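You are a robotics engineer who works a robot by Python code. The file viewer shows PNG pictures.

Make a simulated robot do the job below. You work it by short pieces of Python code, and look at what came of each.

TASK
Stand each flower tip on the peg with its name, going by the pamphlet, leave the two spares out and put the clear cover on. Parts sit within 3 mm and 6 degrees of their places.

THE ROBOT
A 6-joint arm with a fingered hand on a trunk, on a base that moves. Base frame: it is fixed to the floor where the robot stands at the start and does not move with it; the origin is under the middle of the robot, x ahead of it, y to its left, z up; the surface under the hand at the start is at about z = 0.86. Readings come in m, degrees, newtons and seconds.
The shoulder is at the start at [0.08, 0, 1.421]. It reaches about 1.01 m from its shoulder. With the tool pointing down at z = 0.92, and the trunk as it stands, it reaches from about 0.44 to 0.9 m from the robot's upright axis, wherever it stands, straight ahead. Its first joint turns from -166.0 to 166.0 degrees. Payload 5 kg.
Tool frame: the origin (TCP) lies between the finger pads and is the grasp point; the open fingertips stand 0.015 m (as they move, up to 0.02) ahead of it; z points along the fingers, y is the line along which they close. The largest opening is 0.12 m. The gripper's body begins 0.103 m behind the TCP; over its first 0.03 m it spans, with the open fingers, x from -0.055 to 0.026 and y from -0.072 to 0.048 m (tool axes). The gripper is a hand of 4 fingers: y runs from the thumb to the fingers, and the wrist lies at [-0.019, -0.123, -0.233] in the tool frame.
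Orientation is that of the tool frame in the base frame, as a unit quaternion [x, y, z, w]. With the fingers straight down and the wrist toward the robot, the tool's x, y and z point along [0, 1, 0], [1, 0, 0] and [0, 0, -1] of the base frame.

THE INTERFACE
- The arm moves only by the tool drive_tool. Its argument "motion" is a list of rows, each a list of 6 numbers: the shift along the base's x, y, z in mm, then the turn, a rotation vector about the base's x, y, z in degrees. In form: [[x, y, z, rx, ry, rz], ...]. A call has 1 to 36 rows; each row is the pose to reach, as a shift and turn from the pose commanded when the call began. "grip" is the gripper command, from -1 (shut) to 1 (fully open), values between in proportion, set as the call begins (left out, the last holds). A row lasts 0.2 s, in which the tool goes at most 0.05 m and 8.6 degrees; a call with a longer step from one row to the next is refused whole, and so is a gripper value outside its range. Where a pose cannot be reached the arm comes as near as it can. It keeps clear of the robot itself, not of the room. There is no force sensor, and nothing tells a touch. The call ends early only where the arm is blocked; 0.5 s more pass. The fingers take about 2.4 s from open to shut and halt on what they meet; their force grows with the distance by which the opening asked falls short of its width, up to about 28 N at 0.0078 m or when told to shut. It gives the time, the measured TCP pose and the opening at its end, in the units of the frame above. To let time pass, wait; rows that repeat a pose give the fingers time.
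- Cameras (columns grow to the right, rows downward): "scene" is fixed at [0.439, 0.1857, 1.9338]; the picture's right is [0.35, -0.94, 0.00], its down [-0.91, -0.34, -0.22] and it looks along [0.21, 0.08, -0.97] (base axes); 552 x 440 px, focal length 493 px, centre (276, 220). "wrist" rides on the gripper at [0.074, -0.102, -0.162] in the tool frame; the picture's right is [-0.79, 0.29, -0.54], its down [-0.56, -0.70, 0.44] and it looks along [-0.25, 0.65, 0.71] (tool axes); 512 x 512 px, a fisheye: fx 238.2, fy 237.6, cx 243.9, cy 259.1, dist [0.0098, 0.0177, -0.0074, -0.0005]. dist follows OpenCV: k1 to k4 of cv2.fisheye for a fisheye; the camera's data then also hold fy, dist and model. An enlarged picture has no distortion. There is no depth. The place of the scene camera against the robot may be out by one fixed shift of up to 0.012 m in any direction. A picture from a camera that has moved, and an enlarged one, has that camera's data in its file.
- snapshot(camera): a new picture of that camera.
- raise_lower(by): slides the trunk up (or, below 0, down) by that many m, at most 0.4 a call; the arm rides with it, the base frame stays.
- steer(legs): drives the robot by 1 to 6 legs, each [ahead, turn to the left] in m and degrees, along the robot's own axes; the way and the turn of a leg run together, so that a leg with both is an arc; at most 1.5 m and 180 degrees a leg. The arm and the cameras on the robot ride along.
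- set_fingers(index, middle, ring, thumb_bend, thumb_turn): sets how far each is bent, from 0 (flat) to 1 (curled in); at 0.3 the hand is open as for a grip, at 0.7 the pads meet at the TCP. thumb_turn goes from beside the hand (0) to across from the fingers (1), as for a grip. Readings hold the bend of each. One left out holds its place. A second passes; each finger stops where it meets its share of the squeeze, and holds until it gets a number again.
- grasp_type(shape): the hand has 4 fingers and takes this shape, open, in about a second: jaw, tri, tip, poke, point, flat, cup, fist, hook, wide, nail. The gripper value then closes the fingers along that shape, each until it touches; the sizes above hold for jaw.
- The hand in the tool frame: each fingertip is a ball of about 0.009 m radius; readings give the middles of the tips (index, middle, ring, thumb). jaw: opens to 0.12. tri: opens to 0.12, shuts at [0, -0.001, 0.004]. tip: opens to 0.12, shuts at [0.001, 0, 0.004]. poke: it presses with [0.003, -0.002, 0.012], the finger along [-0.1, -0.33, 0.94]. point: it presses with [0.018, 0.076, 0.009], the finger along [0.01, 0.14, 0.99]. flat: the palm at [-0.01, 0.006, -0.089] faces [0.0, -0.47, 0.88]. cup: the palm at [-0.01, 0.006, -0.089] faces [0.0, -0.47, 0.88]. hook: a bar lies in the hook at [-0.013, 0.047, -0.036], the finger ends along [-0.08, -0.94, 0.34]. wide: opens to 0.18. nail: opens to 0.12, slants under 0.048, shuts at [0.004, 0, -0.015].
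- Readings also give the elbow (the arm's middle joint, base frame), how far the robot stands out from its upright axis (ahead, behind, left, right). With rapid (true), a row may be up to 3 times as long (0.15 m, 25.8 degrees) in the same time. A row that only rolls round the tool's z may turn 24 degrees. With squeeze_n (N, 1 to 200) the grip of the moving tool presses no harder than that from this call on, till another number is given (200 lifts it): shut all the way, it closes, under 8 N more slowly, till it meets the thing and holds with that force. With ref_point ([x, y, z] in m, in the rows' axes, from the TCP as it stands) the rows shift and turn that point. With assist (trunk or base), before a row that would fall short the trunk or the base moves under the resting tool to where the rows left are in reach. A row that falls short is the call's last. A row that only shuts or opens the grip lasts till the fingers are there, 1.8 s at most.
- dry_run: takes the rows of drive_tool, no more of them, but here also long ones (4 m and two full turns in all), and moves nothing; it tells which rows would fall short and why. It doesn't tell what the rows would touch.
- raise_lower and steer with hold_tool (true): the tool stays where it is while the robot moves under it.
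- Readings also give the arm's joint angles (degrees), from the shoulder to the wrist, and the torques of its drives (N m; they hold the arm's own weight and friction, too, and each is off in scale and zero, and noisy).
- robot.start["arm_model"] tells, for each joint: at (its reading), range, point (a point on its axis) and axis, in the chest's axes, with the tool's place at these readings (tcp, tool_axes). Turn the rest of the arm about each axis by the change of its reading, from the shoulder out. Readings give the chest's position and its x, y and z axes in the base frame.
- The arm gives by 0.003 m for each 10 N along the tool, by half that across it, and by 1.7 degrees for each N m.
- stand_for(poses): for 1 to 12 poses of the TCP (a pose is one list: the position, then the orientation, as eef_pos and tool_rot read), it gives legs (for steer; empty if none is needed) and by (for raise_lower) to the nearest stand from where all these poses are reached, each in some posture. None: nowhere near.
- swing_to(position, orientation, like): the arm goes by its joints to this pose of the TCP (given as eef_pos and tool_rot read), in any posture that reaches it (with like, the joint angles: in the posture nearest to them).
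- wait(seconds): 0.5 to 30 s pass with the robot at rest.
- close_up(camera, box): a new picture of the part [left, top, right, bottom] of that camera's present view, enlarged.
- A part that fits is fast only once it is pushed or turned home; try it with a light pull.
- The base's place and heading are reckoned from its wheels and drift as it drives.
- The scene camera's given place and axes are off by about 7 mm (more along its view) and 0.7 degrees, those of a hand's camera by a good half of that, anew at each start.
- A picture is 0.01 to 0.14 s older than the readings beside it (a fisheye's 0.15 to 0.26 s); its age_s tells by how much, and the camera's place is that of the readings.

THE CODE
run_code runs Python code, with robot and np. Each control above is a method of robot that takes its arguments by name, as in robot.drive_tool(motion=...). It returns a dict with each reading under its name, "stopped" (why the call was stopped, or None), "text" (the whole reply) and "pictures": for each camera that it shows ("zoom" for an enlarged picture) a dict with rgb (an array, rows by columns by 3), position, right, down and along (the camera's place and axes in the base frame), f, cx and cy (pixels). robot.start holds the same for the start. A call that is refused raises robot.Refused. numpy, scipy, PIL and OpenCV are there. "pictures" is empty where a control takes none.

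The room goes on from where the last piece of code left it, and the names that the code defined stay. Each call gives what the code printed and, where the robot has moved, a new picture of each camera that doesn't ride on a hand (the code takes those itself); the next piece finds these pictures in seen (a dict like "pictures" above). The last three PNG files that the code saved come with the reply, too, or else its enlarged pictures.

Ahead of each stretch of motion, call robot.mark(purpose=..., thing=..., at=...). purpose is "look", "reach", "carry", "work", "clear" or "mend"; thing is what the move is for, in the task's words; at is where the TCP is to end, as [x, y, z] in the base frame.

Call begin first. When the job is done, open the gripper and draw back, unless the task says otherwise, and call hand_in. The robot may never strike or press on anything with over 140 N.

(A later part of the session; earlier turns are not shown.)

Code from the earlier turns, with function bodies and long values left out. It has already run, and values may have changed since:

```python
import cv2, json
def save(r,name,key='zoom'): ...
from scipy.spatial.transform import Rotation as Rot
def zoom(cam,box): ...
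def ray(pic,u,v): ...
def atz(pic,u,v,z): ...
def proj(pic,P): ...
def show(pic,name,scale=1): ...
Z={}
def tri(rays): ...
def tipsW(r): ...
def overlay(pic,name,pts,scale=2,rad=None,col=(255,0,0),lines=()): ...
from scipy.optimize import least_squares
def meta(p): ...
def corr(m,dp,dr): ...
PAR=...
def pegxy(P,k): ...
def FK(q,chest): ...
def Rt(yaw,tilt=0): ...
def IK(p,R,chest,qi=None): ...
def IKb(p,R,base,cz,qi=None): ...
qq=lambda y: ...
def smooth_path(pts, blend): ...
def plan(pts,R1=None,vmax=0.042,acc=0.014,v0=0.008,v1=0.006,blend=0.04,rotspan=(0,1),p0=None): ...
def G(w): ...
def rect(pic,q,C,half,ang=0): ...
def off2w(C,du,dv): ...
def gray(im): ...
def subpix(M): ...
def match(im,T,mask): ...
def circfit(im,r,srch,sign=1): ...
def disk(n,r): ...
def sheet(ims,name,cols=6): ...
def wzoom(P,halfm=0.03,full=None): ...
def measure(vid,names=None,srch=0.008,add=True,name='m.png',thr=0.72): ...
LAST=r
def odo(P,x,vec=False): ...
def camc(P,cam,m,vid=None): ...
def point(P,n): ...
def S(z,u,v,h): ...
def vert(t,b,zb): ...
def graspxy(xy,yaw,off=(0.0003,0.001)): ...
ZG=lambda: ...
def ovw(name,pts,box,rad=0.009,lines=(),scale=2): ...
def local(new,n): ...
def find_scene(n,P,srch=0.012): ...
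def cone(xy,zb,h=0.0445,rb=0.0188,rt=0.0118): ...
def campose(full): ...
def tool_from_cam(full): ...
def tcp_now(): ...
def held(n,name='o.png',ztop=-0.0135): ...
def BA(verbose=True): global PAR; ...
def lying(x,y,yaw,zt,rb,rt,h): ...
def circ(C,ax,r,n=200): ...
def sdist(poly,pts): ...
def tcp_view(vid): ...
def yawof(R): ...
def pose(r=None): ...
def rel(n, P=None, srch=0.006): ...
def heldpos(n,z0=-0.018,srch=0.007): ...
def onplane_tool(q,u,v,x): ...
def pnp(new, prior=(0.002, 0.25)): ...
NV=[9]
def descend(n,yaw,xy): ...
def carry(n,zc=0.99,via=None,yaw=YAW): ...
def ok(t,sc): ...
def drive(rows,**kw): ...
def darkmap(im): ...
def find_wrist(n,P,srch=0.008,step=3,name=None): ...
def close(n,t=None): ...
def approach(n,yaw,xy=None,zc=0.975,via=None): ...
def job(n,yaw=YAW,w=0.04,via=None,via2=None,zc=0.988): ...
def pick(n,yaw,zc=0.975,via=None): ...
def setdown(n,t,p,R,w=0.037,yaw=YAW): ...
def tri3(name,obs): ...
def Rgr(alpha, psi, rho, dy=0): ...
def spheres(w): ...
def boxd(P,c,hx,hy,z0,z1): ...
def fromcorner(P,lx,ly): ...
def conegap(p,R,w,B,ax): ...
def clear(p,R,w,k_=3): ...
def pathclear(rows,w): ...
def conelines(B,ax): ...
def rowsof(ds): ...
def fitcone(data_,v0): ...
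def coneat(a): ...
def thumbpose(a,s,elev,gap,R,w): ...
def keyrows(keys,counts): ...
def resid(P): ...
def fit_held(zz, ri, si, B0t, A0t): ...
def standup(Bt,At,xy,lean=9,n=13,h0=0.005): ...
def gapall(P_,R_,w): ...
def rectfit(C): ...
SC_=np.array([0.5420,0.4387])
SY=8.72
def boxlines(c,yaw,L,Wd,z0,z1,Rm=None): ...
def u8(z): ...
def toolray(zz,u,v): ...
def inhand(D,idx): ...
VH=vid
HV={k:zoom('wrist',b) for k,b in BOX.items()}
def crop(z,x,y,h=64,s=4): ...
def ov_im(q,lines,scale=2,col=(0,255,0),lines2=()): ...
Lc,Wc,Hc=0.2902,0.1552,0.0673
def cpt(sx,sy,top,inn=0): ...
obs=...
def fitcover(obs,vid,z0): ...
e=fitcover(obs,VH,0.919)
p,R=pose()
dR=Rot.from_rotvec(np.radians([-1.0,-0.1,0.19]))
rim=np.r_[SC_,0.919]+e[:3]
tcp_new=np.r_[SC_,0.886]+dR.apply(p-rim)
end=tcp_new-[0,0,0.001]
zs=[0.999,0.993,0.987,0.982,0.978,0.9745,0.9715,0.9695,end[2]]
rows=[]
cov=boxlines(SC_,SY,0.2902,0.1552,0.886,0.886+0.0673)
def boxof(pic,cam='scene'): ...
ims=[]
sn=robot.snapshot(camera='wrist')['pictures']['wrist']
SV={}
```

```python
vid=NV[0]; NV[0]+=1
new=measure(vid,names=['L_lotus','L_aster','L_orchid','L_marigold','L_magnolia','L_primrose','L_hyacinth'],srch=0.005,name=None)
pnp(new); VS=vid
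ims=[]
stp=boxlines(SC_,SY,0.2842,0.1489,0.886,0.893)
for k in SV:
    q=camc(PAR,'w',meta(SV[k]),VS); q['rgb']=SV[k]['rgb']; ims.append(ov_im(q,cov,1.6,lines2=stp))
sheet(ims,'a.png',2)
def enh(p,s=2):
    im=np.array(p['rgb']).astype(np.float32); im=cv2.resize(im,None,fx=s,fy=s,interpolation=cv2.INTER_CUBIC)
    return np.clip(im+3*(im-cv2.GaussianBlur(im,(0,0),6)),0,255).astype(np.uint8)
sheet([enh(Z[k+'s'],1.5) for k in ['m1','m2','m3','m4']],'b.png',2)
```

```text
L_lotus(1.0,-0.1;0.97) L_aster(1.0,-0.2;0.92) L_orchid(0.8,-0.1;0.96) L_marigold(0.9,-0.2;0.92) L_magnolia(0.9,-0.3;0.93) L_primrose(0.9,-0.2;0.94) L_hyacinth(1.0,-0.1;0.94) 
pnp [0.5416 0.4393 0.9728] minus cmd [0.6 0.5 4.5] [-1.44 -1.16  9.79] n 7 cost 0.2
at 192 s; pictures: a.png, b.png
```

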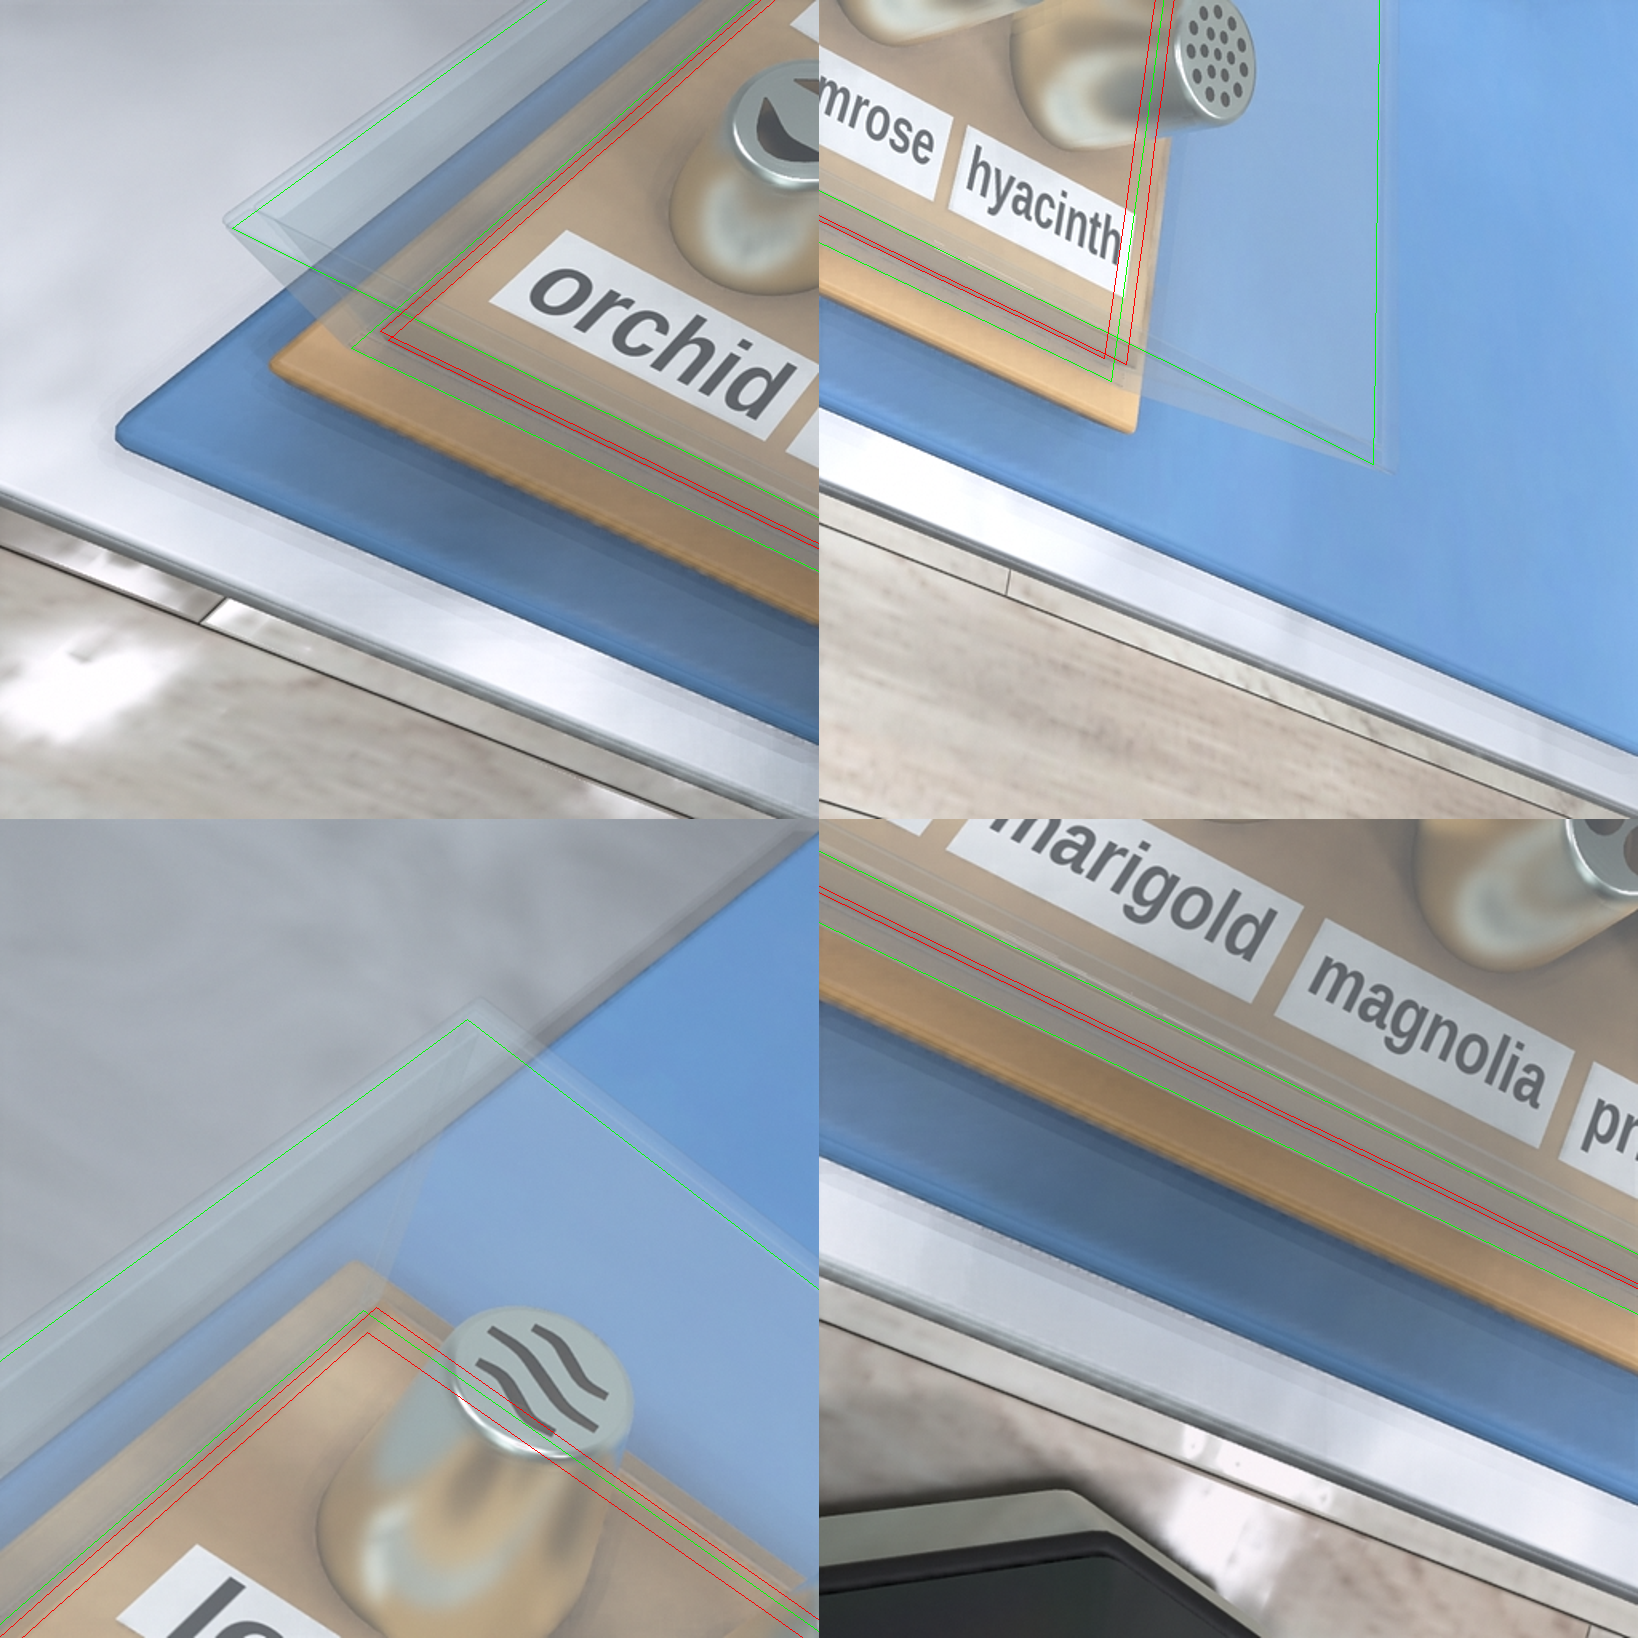

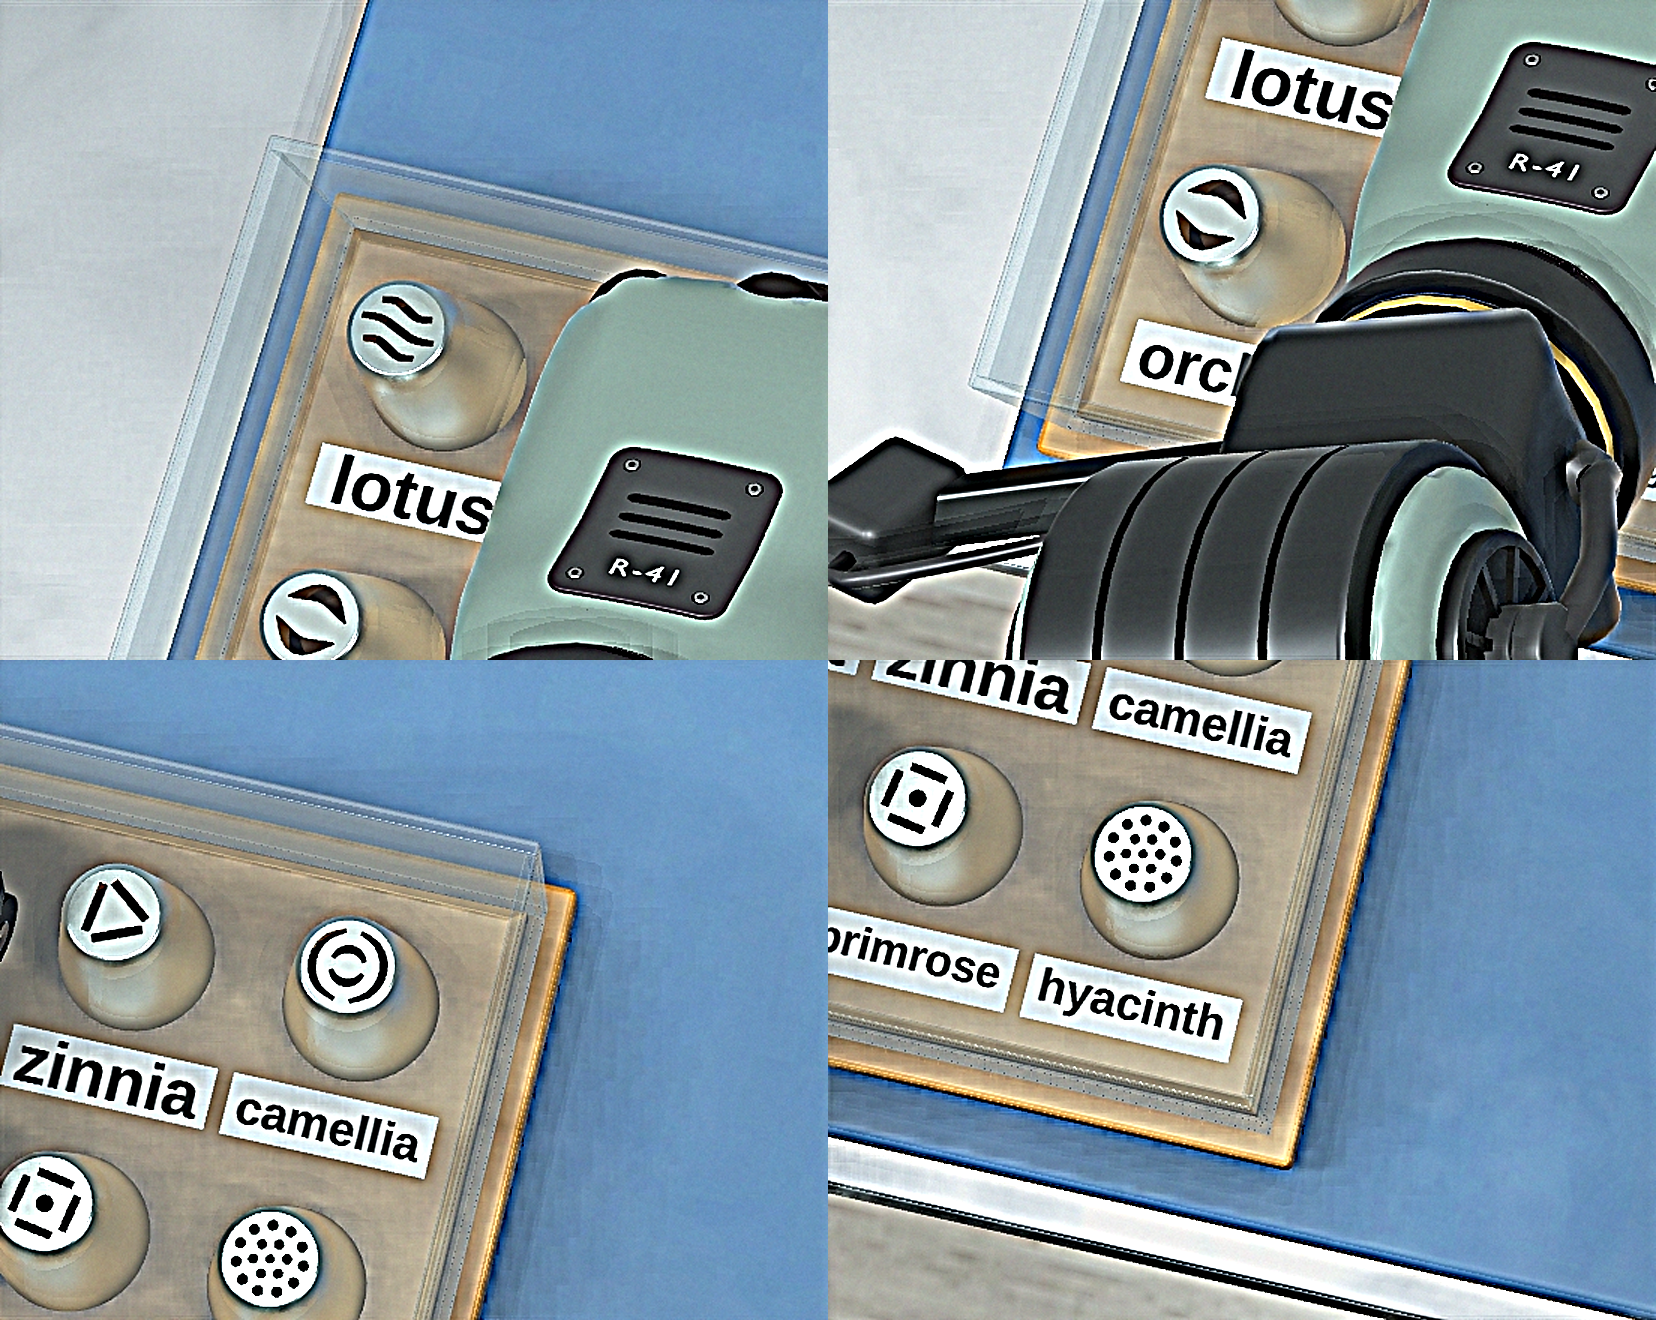

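```python
k=1/1.5; w=1/1.6
obs=[('s',Z['m1s'],(270*k,136*k),cpt(1,1,1)),('s',Z['m3s'],(536*k,(843-660)*k),cpt(1,-1,1)),('s',Z['m3s'],(547*k,(909-660)*k),cpt(1,-1,0)),('s',Z['m2s'],((969-828)*k,385*k),cpt(-1,1,1)),('s',Z['m4s'],((1269-828)*k,(1133-660)*k),cpt(-1,-1,0)),
('w',SV['FL'],(222*w,219*w),cpt(-1,1,1)),('w',SV['FL'],(350*w,346*w),cpt(-1,1,0)),('w',SV['BL'],(479*w,(997-819)*w),cpt(1,1,1)),('w',SV['FR'],((1393-819)*w,473*w),cpt(-1,-1,1))]
e2=fitcover(obs,VS,0.886)
# ledge corners by two cameras
def tri2(a,b):
    (o1,d1),(o2,d2)=a,b; A=np.c_[d1,-d2]; t=np.linalg.lstsq(A,o2-o1,rcond=None)[0]; P1=o1+t[0]*d1;P2=o2+t[1]*d2; return ((P1+P2)/2).round(4),round(np.linalg.norm(P1-P2)*1000,1)
cs=lambda z,u,v: ray(camc(PAR,'s',meta(Z[z])),u*k,v*k)
cw=lambda z,u,v: ray(camc(PAR,'w',meta(SV[z]),VS),u*w,v*w)
print('ledge BL',tri2(cs('m1s',335,193),cw('BL',351,1260-819)))
print('ledge FR',tri2(cs('m4s',1291-828,1163-660),cw('FR',1136-819,428)))
print('ledge FL',tri2(cs('m2s',1038-828,447),cw('FL',271,362)))
print('rim FL',tri2(cs('m2s',1071-828,428),cw('FL',350,346)))
```

```text
shift [-0.  -0.4  4.2] turn [ 0.05 -0.16 -0.07] res [0.2 0.3 0.4 0.1 0.1 0.3 0.5 0.2 0.2]
ledge BL (array([0.6012, 0.6012, 0.8878]), np.float64(0.1))
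ledge FR (array([0.4828, 0.2758, 0.8879]), np.float64(0.2))
ledge FL (array([0.4365, 0.5755, 0.8869]), np.float64(0.4))
rim FL (array([0.4436, 0.5719, 0.8822]), np.float64(0.1))
at 192 s; pictures: none, as the robot has not moved
```

```python
def cr(p,box,s=4):
    im=np.array(p['rgb']).astype(np.float32)[box[1]:box[3],box[0]:box[2]]; im=cv2.resize(im,None,fx=s,fy=s,interpolation=cv2.INTER_CUBIC)
    return np.clip(im+1.5*(im-cv2.GaussianBlur(im,(0,0),10)),0,255).astype(np.uint8)
sheet([cr(Z['m4'],(200,200,380,360)),cr(Z['m4s'],(200,200,380,360)),cr(Z['m1'],(150,60,330,220)),cr(Z['m1s'],(150,60,330,220))],'a.png',2)
a=zoom('wrist',[42,300,82,340]); b=zoom('wrist',[255,410,295,450]); c=zoom('wrist',[120,200,160,240]); d=zoom('wrist',[150,375,190,415])
SV2={'a':a,'b':b,'c':c,'d':d}
sheet([enh(x,1.6) for x in (a,b,c,d)],'b.png',2)
```

```text
at 192 s; pictures: a.png, b.png
```

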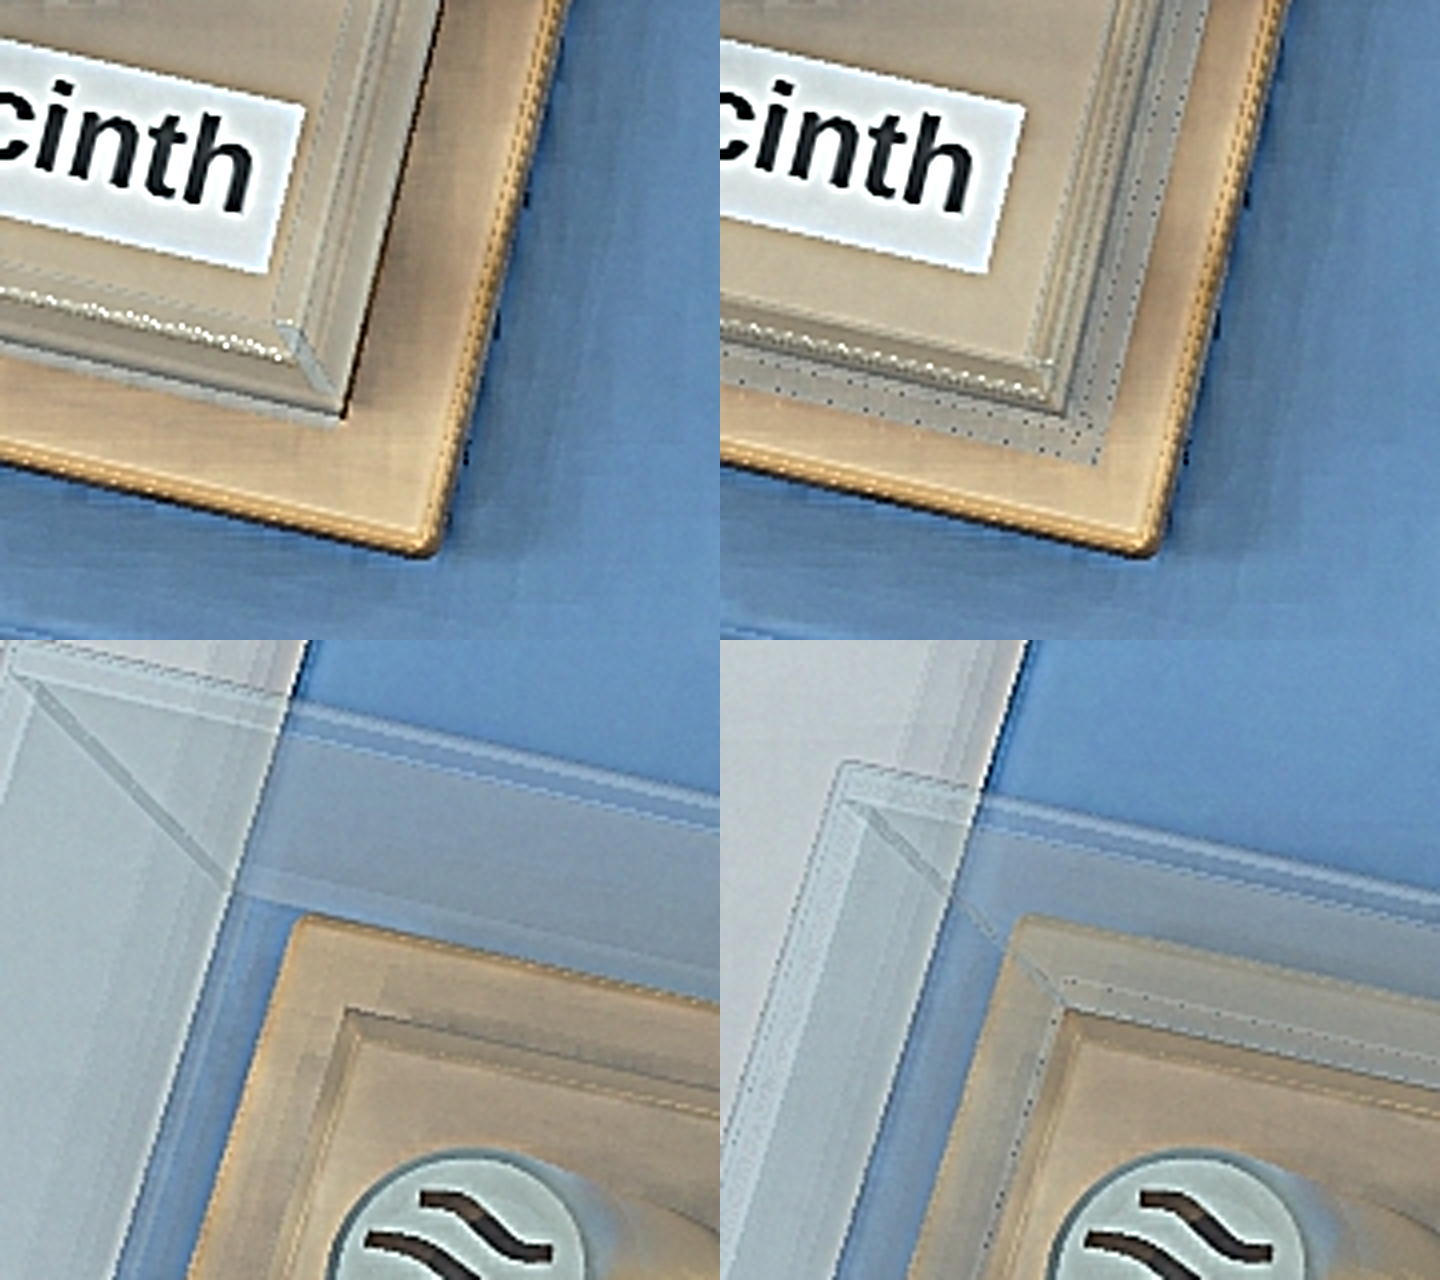

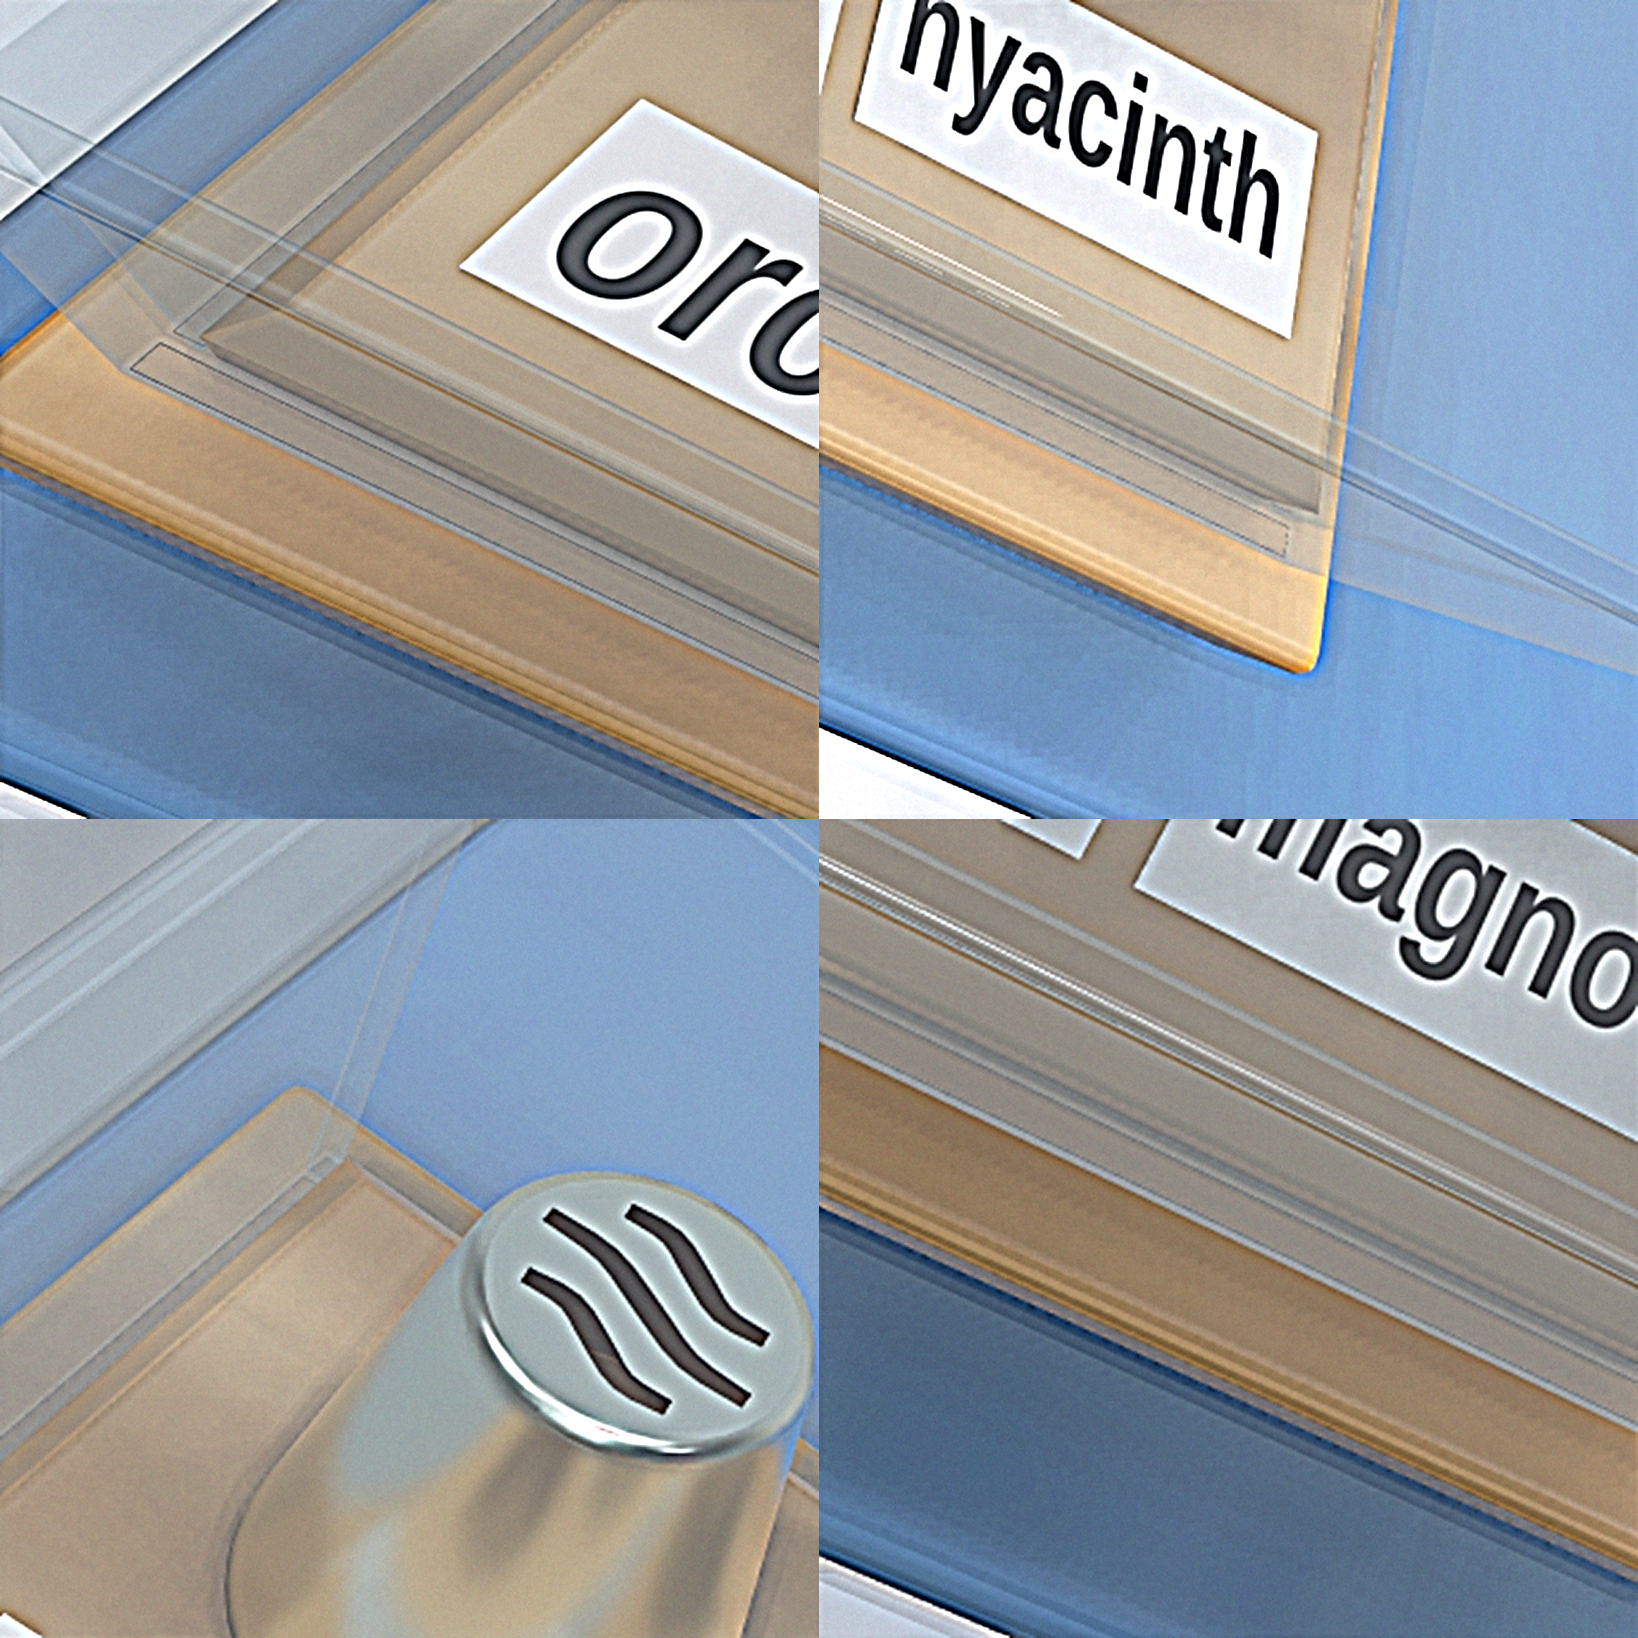

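```python
p,R=pose()
endp=np.array([0.52,0.45,1.10])
pre=[[0,0,3,0,0,0],[0,0,4,0,0,0],[0,0,5.5,0,0,0],[0,0,9,0,0,0]]
for tilt in (0,10,15,20):
    R1=Rt(20,tilt)
    rest=plan([p+[0,0,0.06],endp],R1,p0=p+[0,0,0.009],rotspan=(0.3,1),vmax=0.03)
    rows=pre+[[a[0],a[1],round(a[2]+9,2)]+a[3:] for a in rest]
    tx=robot.dry_run(motion=rows)['text']; print(tilt,len(rows),tx[:200])
    if tx.startswith('every row is in reach'): break
print(np.array(rows), R1.round(2))
```

```text
0 10 would fall short: row 10 (row 10: joint 5 at its end (1 is at the shoulder); short by 0.012 m and 1.0 degrees; the last pose is in reach with the trunk moved by 0.05 m; with assist the robot looks for
10 10 every row is in reach
fingertips at the last pose, as now bent (base frame): [[0.534, 0.467, 1.1], [0.541, 0.446, 1.099], [0.514, 0.414, 1.176], [0.506, 0.445, 1.095]]
[[ 0.0000e+00  0.0000e+00  3.0000e+00  0.0000e+00  0.0000e+00  0.0000e+00]
 [ 0.0000e+00  0.0000e+00  4.0000e+00  0.0000e+00  0.0000e+00  0.0000e+00]
 [ 0.0000e+00  0.0000e+00  5.5000e+00  0.0000e+00  0.0000e+00  0.0000e+00]
 [ 0.0000e+00  0.0000e+00  9.0000e+00  0.0000e+00  0.0000e+00  0.0000e+00]
 [-4.0000e-02  2.0000e-02  2.3980e+01  0.0000e+00 -0.0000e+00  0.0000e+00]
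 [-1.7400e+00  9.3000e-01  5.1270e+01  2.0000e-01 -4.6000e-01  5.3000e-01]
 [-6.5800e+00  3.5000e+00  8.0350e+01  1.4700e+00 -3.4100e+00  3.9200e+00]
 [-1.3250e+01  7.0400e+00  1.0535e+02  2.6000e+00 -6.0200e+00  6.9200e+00]
 [-1.8240e+01  9.6900e+00  1.2241e+02  3.3800e+00 -7.8200e+00  8.9800e+00]
 [-2.0960e+01  1.1130e+01  1.3171e+02  3.8000e+00 -8.7900e+00  1.0100e+01]] [[-0.34  0.93  0.16]
 [ 0.94  0.34  0.06]
 [ 0.    0.17 -0.98]]
at 192 s; pictures: scene
```

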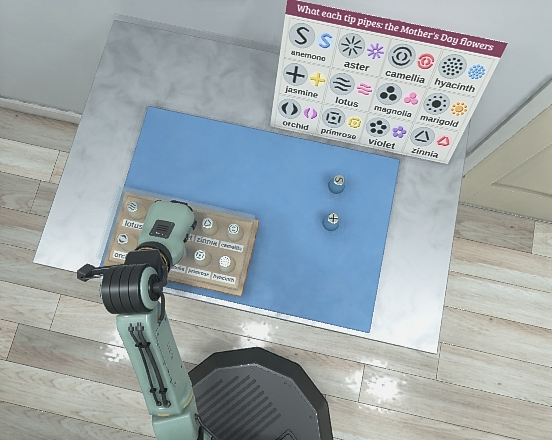

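```python
robot.mark(purpose='clear',thing='clear cover',at=[float(x) for x in endp])
rows2=[[0,0,2.5,0,0,0],[0,0,3.8,0,0,0],[0,0,4.6,0,0,0],[0,0,6,0,0,0],[0,0,11,0,0,0]]+rows[4:]
r=drive(rows2,grip=1)
print(LAST['text'] if isinstance(LAST,dict) else LAST[0]['text'])
cov=boxlines(SC_,SY,0.2902,0.1552,0.890,0.890+0.0673)
ims=[]
for k in ['m1','m2','m3','m4']:
    Z[k+'f']=zoom('scene',boxof(Z[k]))
    q=camc(PAR,'s',meta(Z[k+'f'])); q['rgb']=Z[k+'f']['rgb']; ims.append(ov_im(q,cov,1.5))
sheet(ims,'a.png',2)
z=zoom('wrist',[50,220,310,480]); show(z,'b.png',2)
z=zoom('scene',[265,0,515,200]); show(z,'c.png',2)
```

```text
rows 11 t 194.7 pos [0.52, 0.4502, 1.1023] rot [  1.47 -10.11  19.98] w 0.1133 stopped None chest z 1.4207
   cmd [0.52 0.45 1.1 ] read-cmd [0.  0.2 2.3]
t: 194.7
eef_pos: [0.52, 0.4502, 1.1023]
tool_rot: [0.571, 0.816, 0.071, 0.053]
width: 0.1133
shape: tri
bend: [0.31, 0.3, 0.95, 0.33, 0.98]
fingertips: [[0.0112, 0.0692, 0.004], [-0.0107, 0.0687, 0.0053], [-0.0333, -0.0082, -0.0648], [0.0003, -0.0698, 0.0024]]
joint angles: [24.7, 9.8, 0.0, 142.7, -11.0, -105.9, 6.4]
joint torques: [0.57, 14.77, 0.14, 8.31, -0.02, 1.44, 0.43]
elbow: [0.2156, 0.2691, 1.0233]
joints allow a turn about the tool's z of: [30.0, -50.0]
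trunk travel left (down, up): [-0.7, 0.14]
robot x, y, heading: [0.0865, 0.1424, 59.0]
stands out: [0.563, 0.296, 0.338, 0.338]
chest position: [0.0853, 0.1412, 1.4207]
chest axes: [[0.5166, 0.8562, 0.0], [-0.8562, 0.5166, 0.0001], [0.0001, 0.0, 1.0]]
at 198 s; pictures: scene, a.png, b.png, c.png
```

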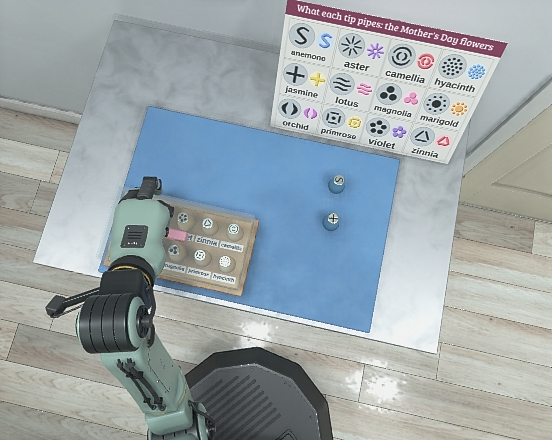

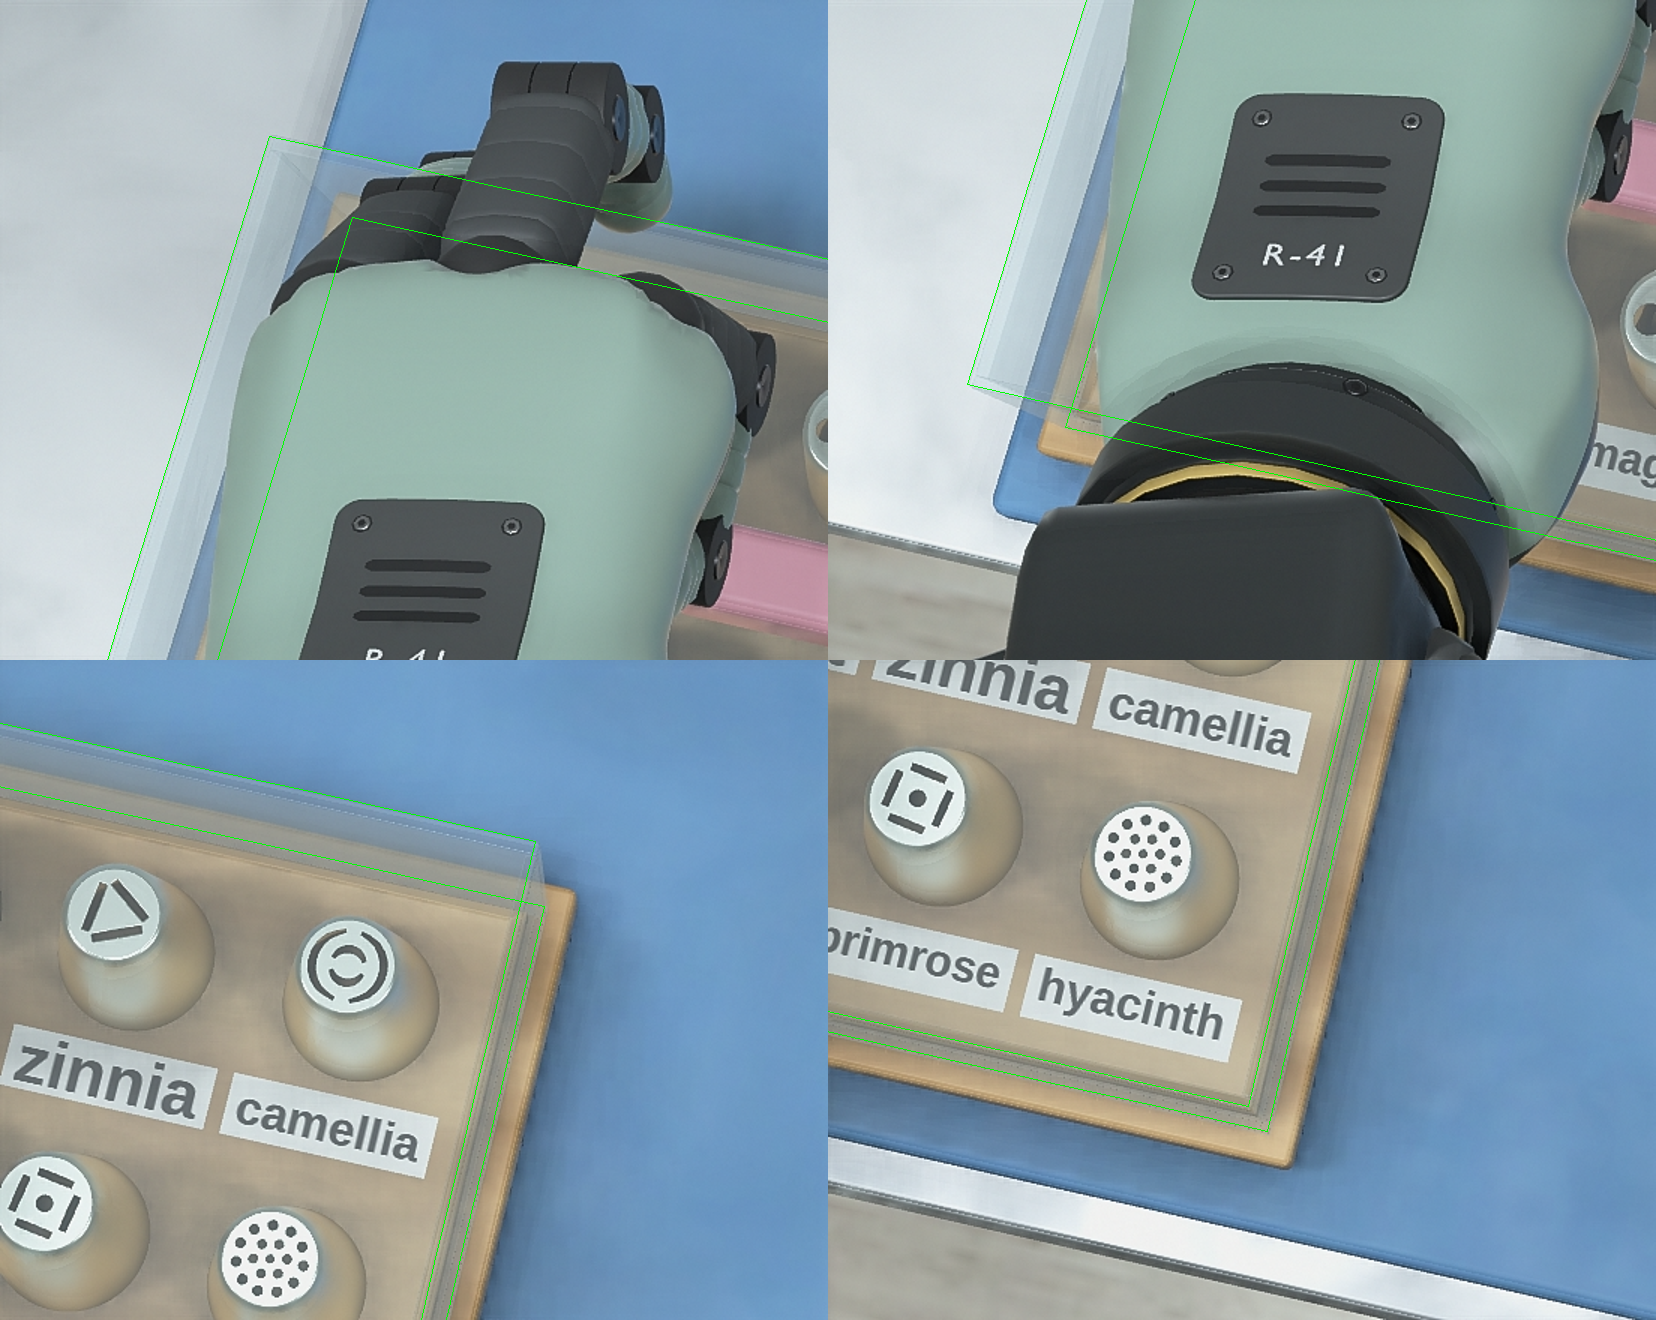

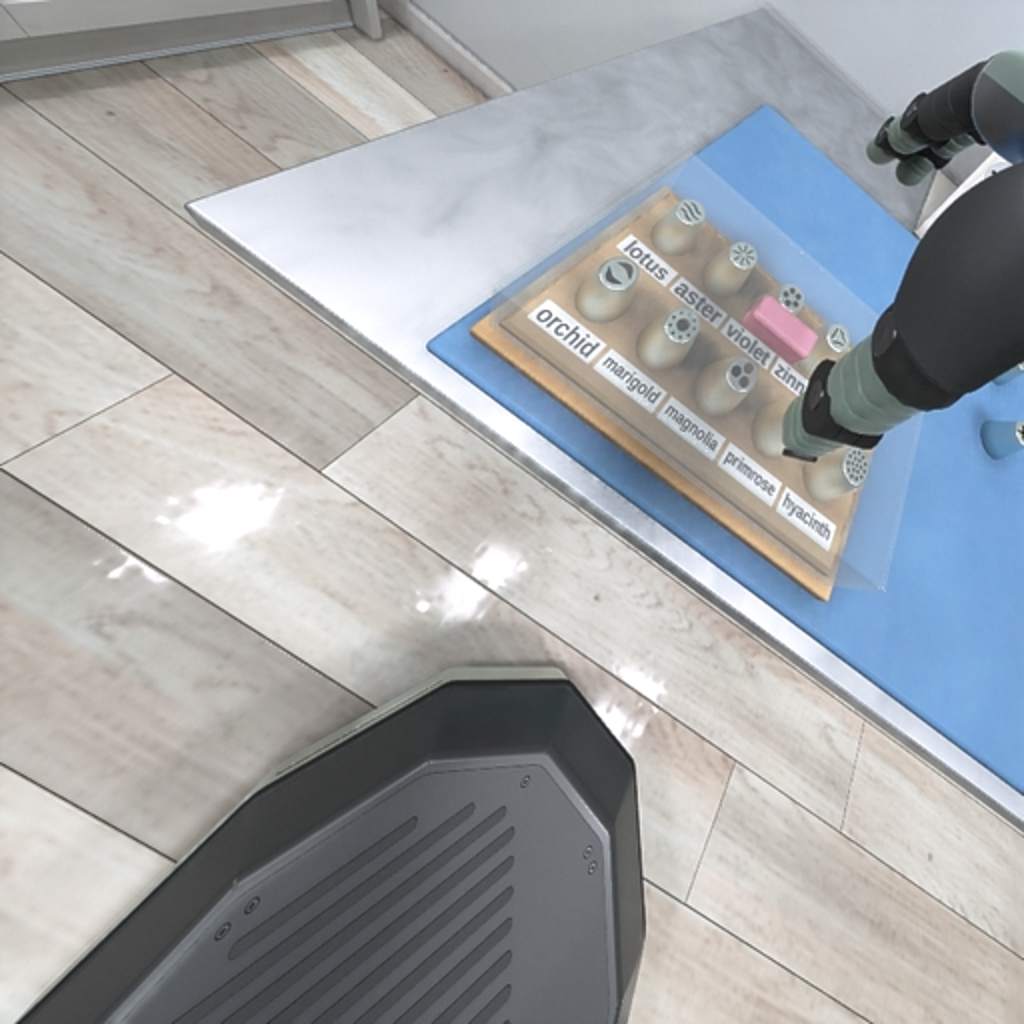

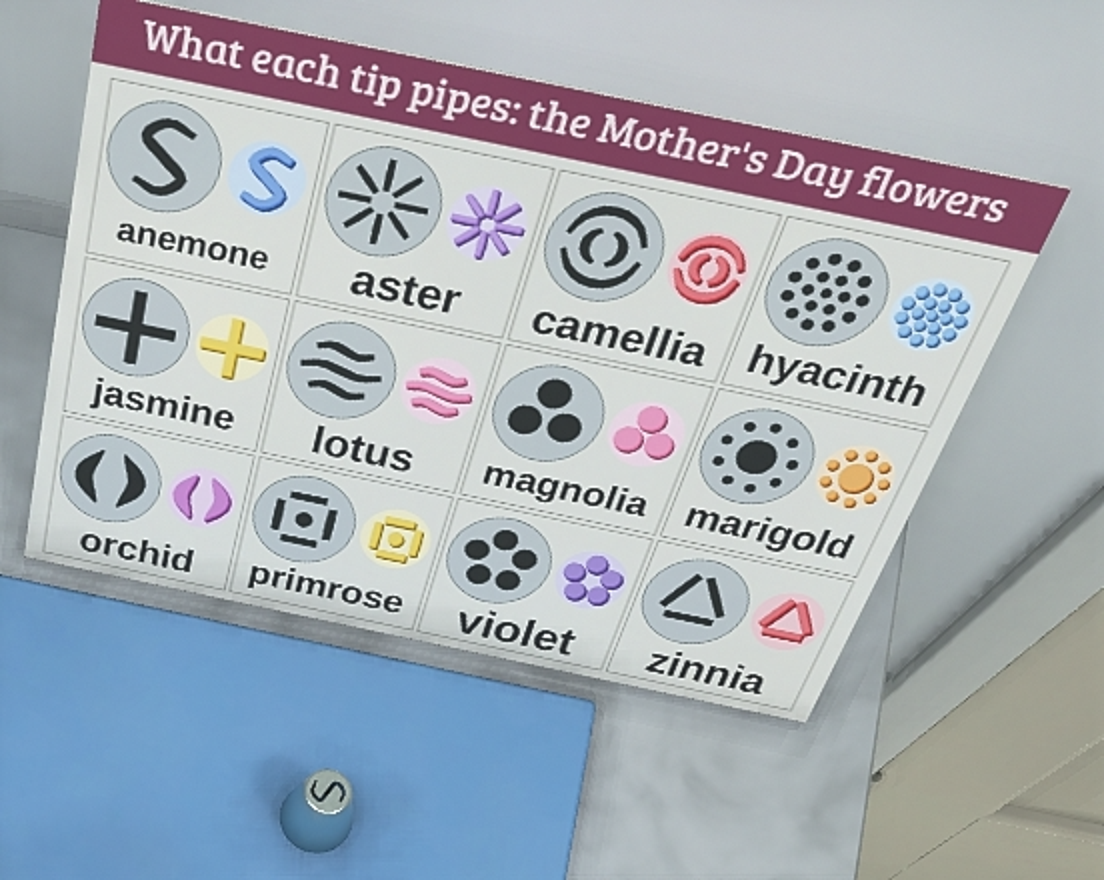

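Request:
hand_in()

```text
Handed in.
```

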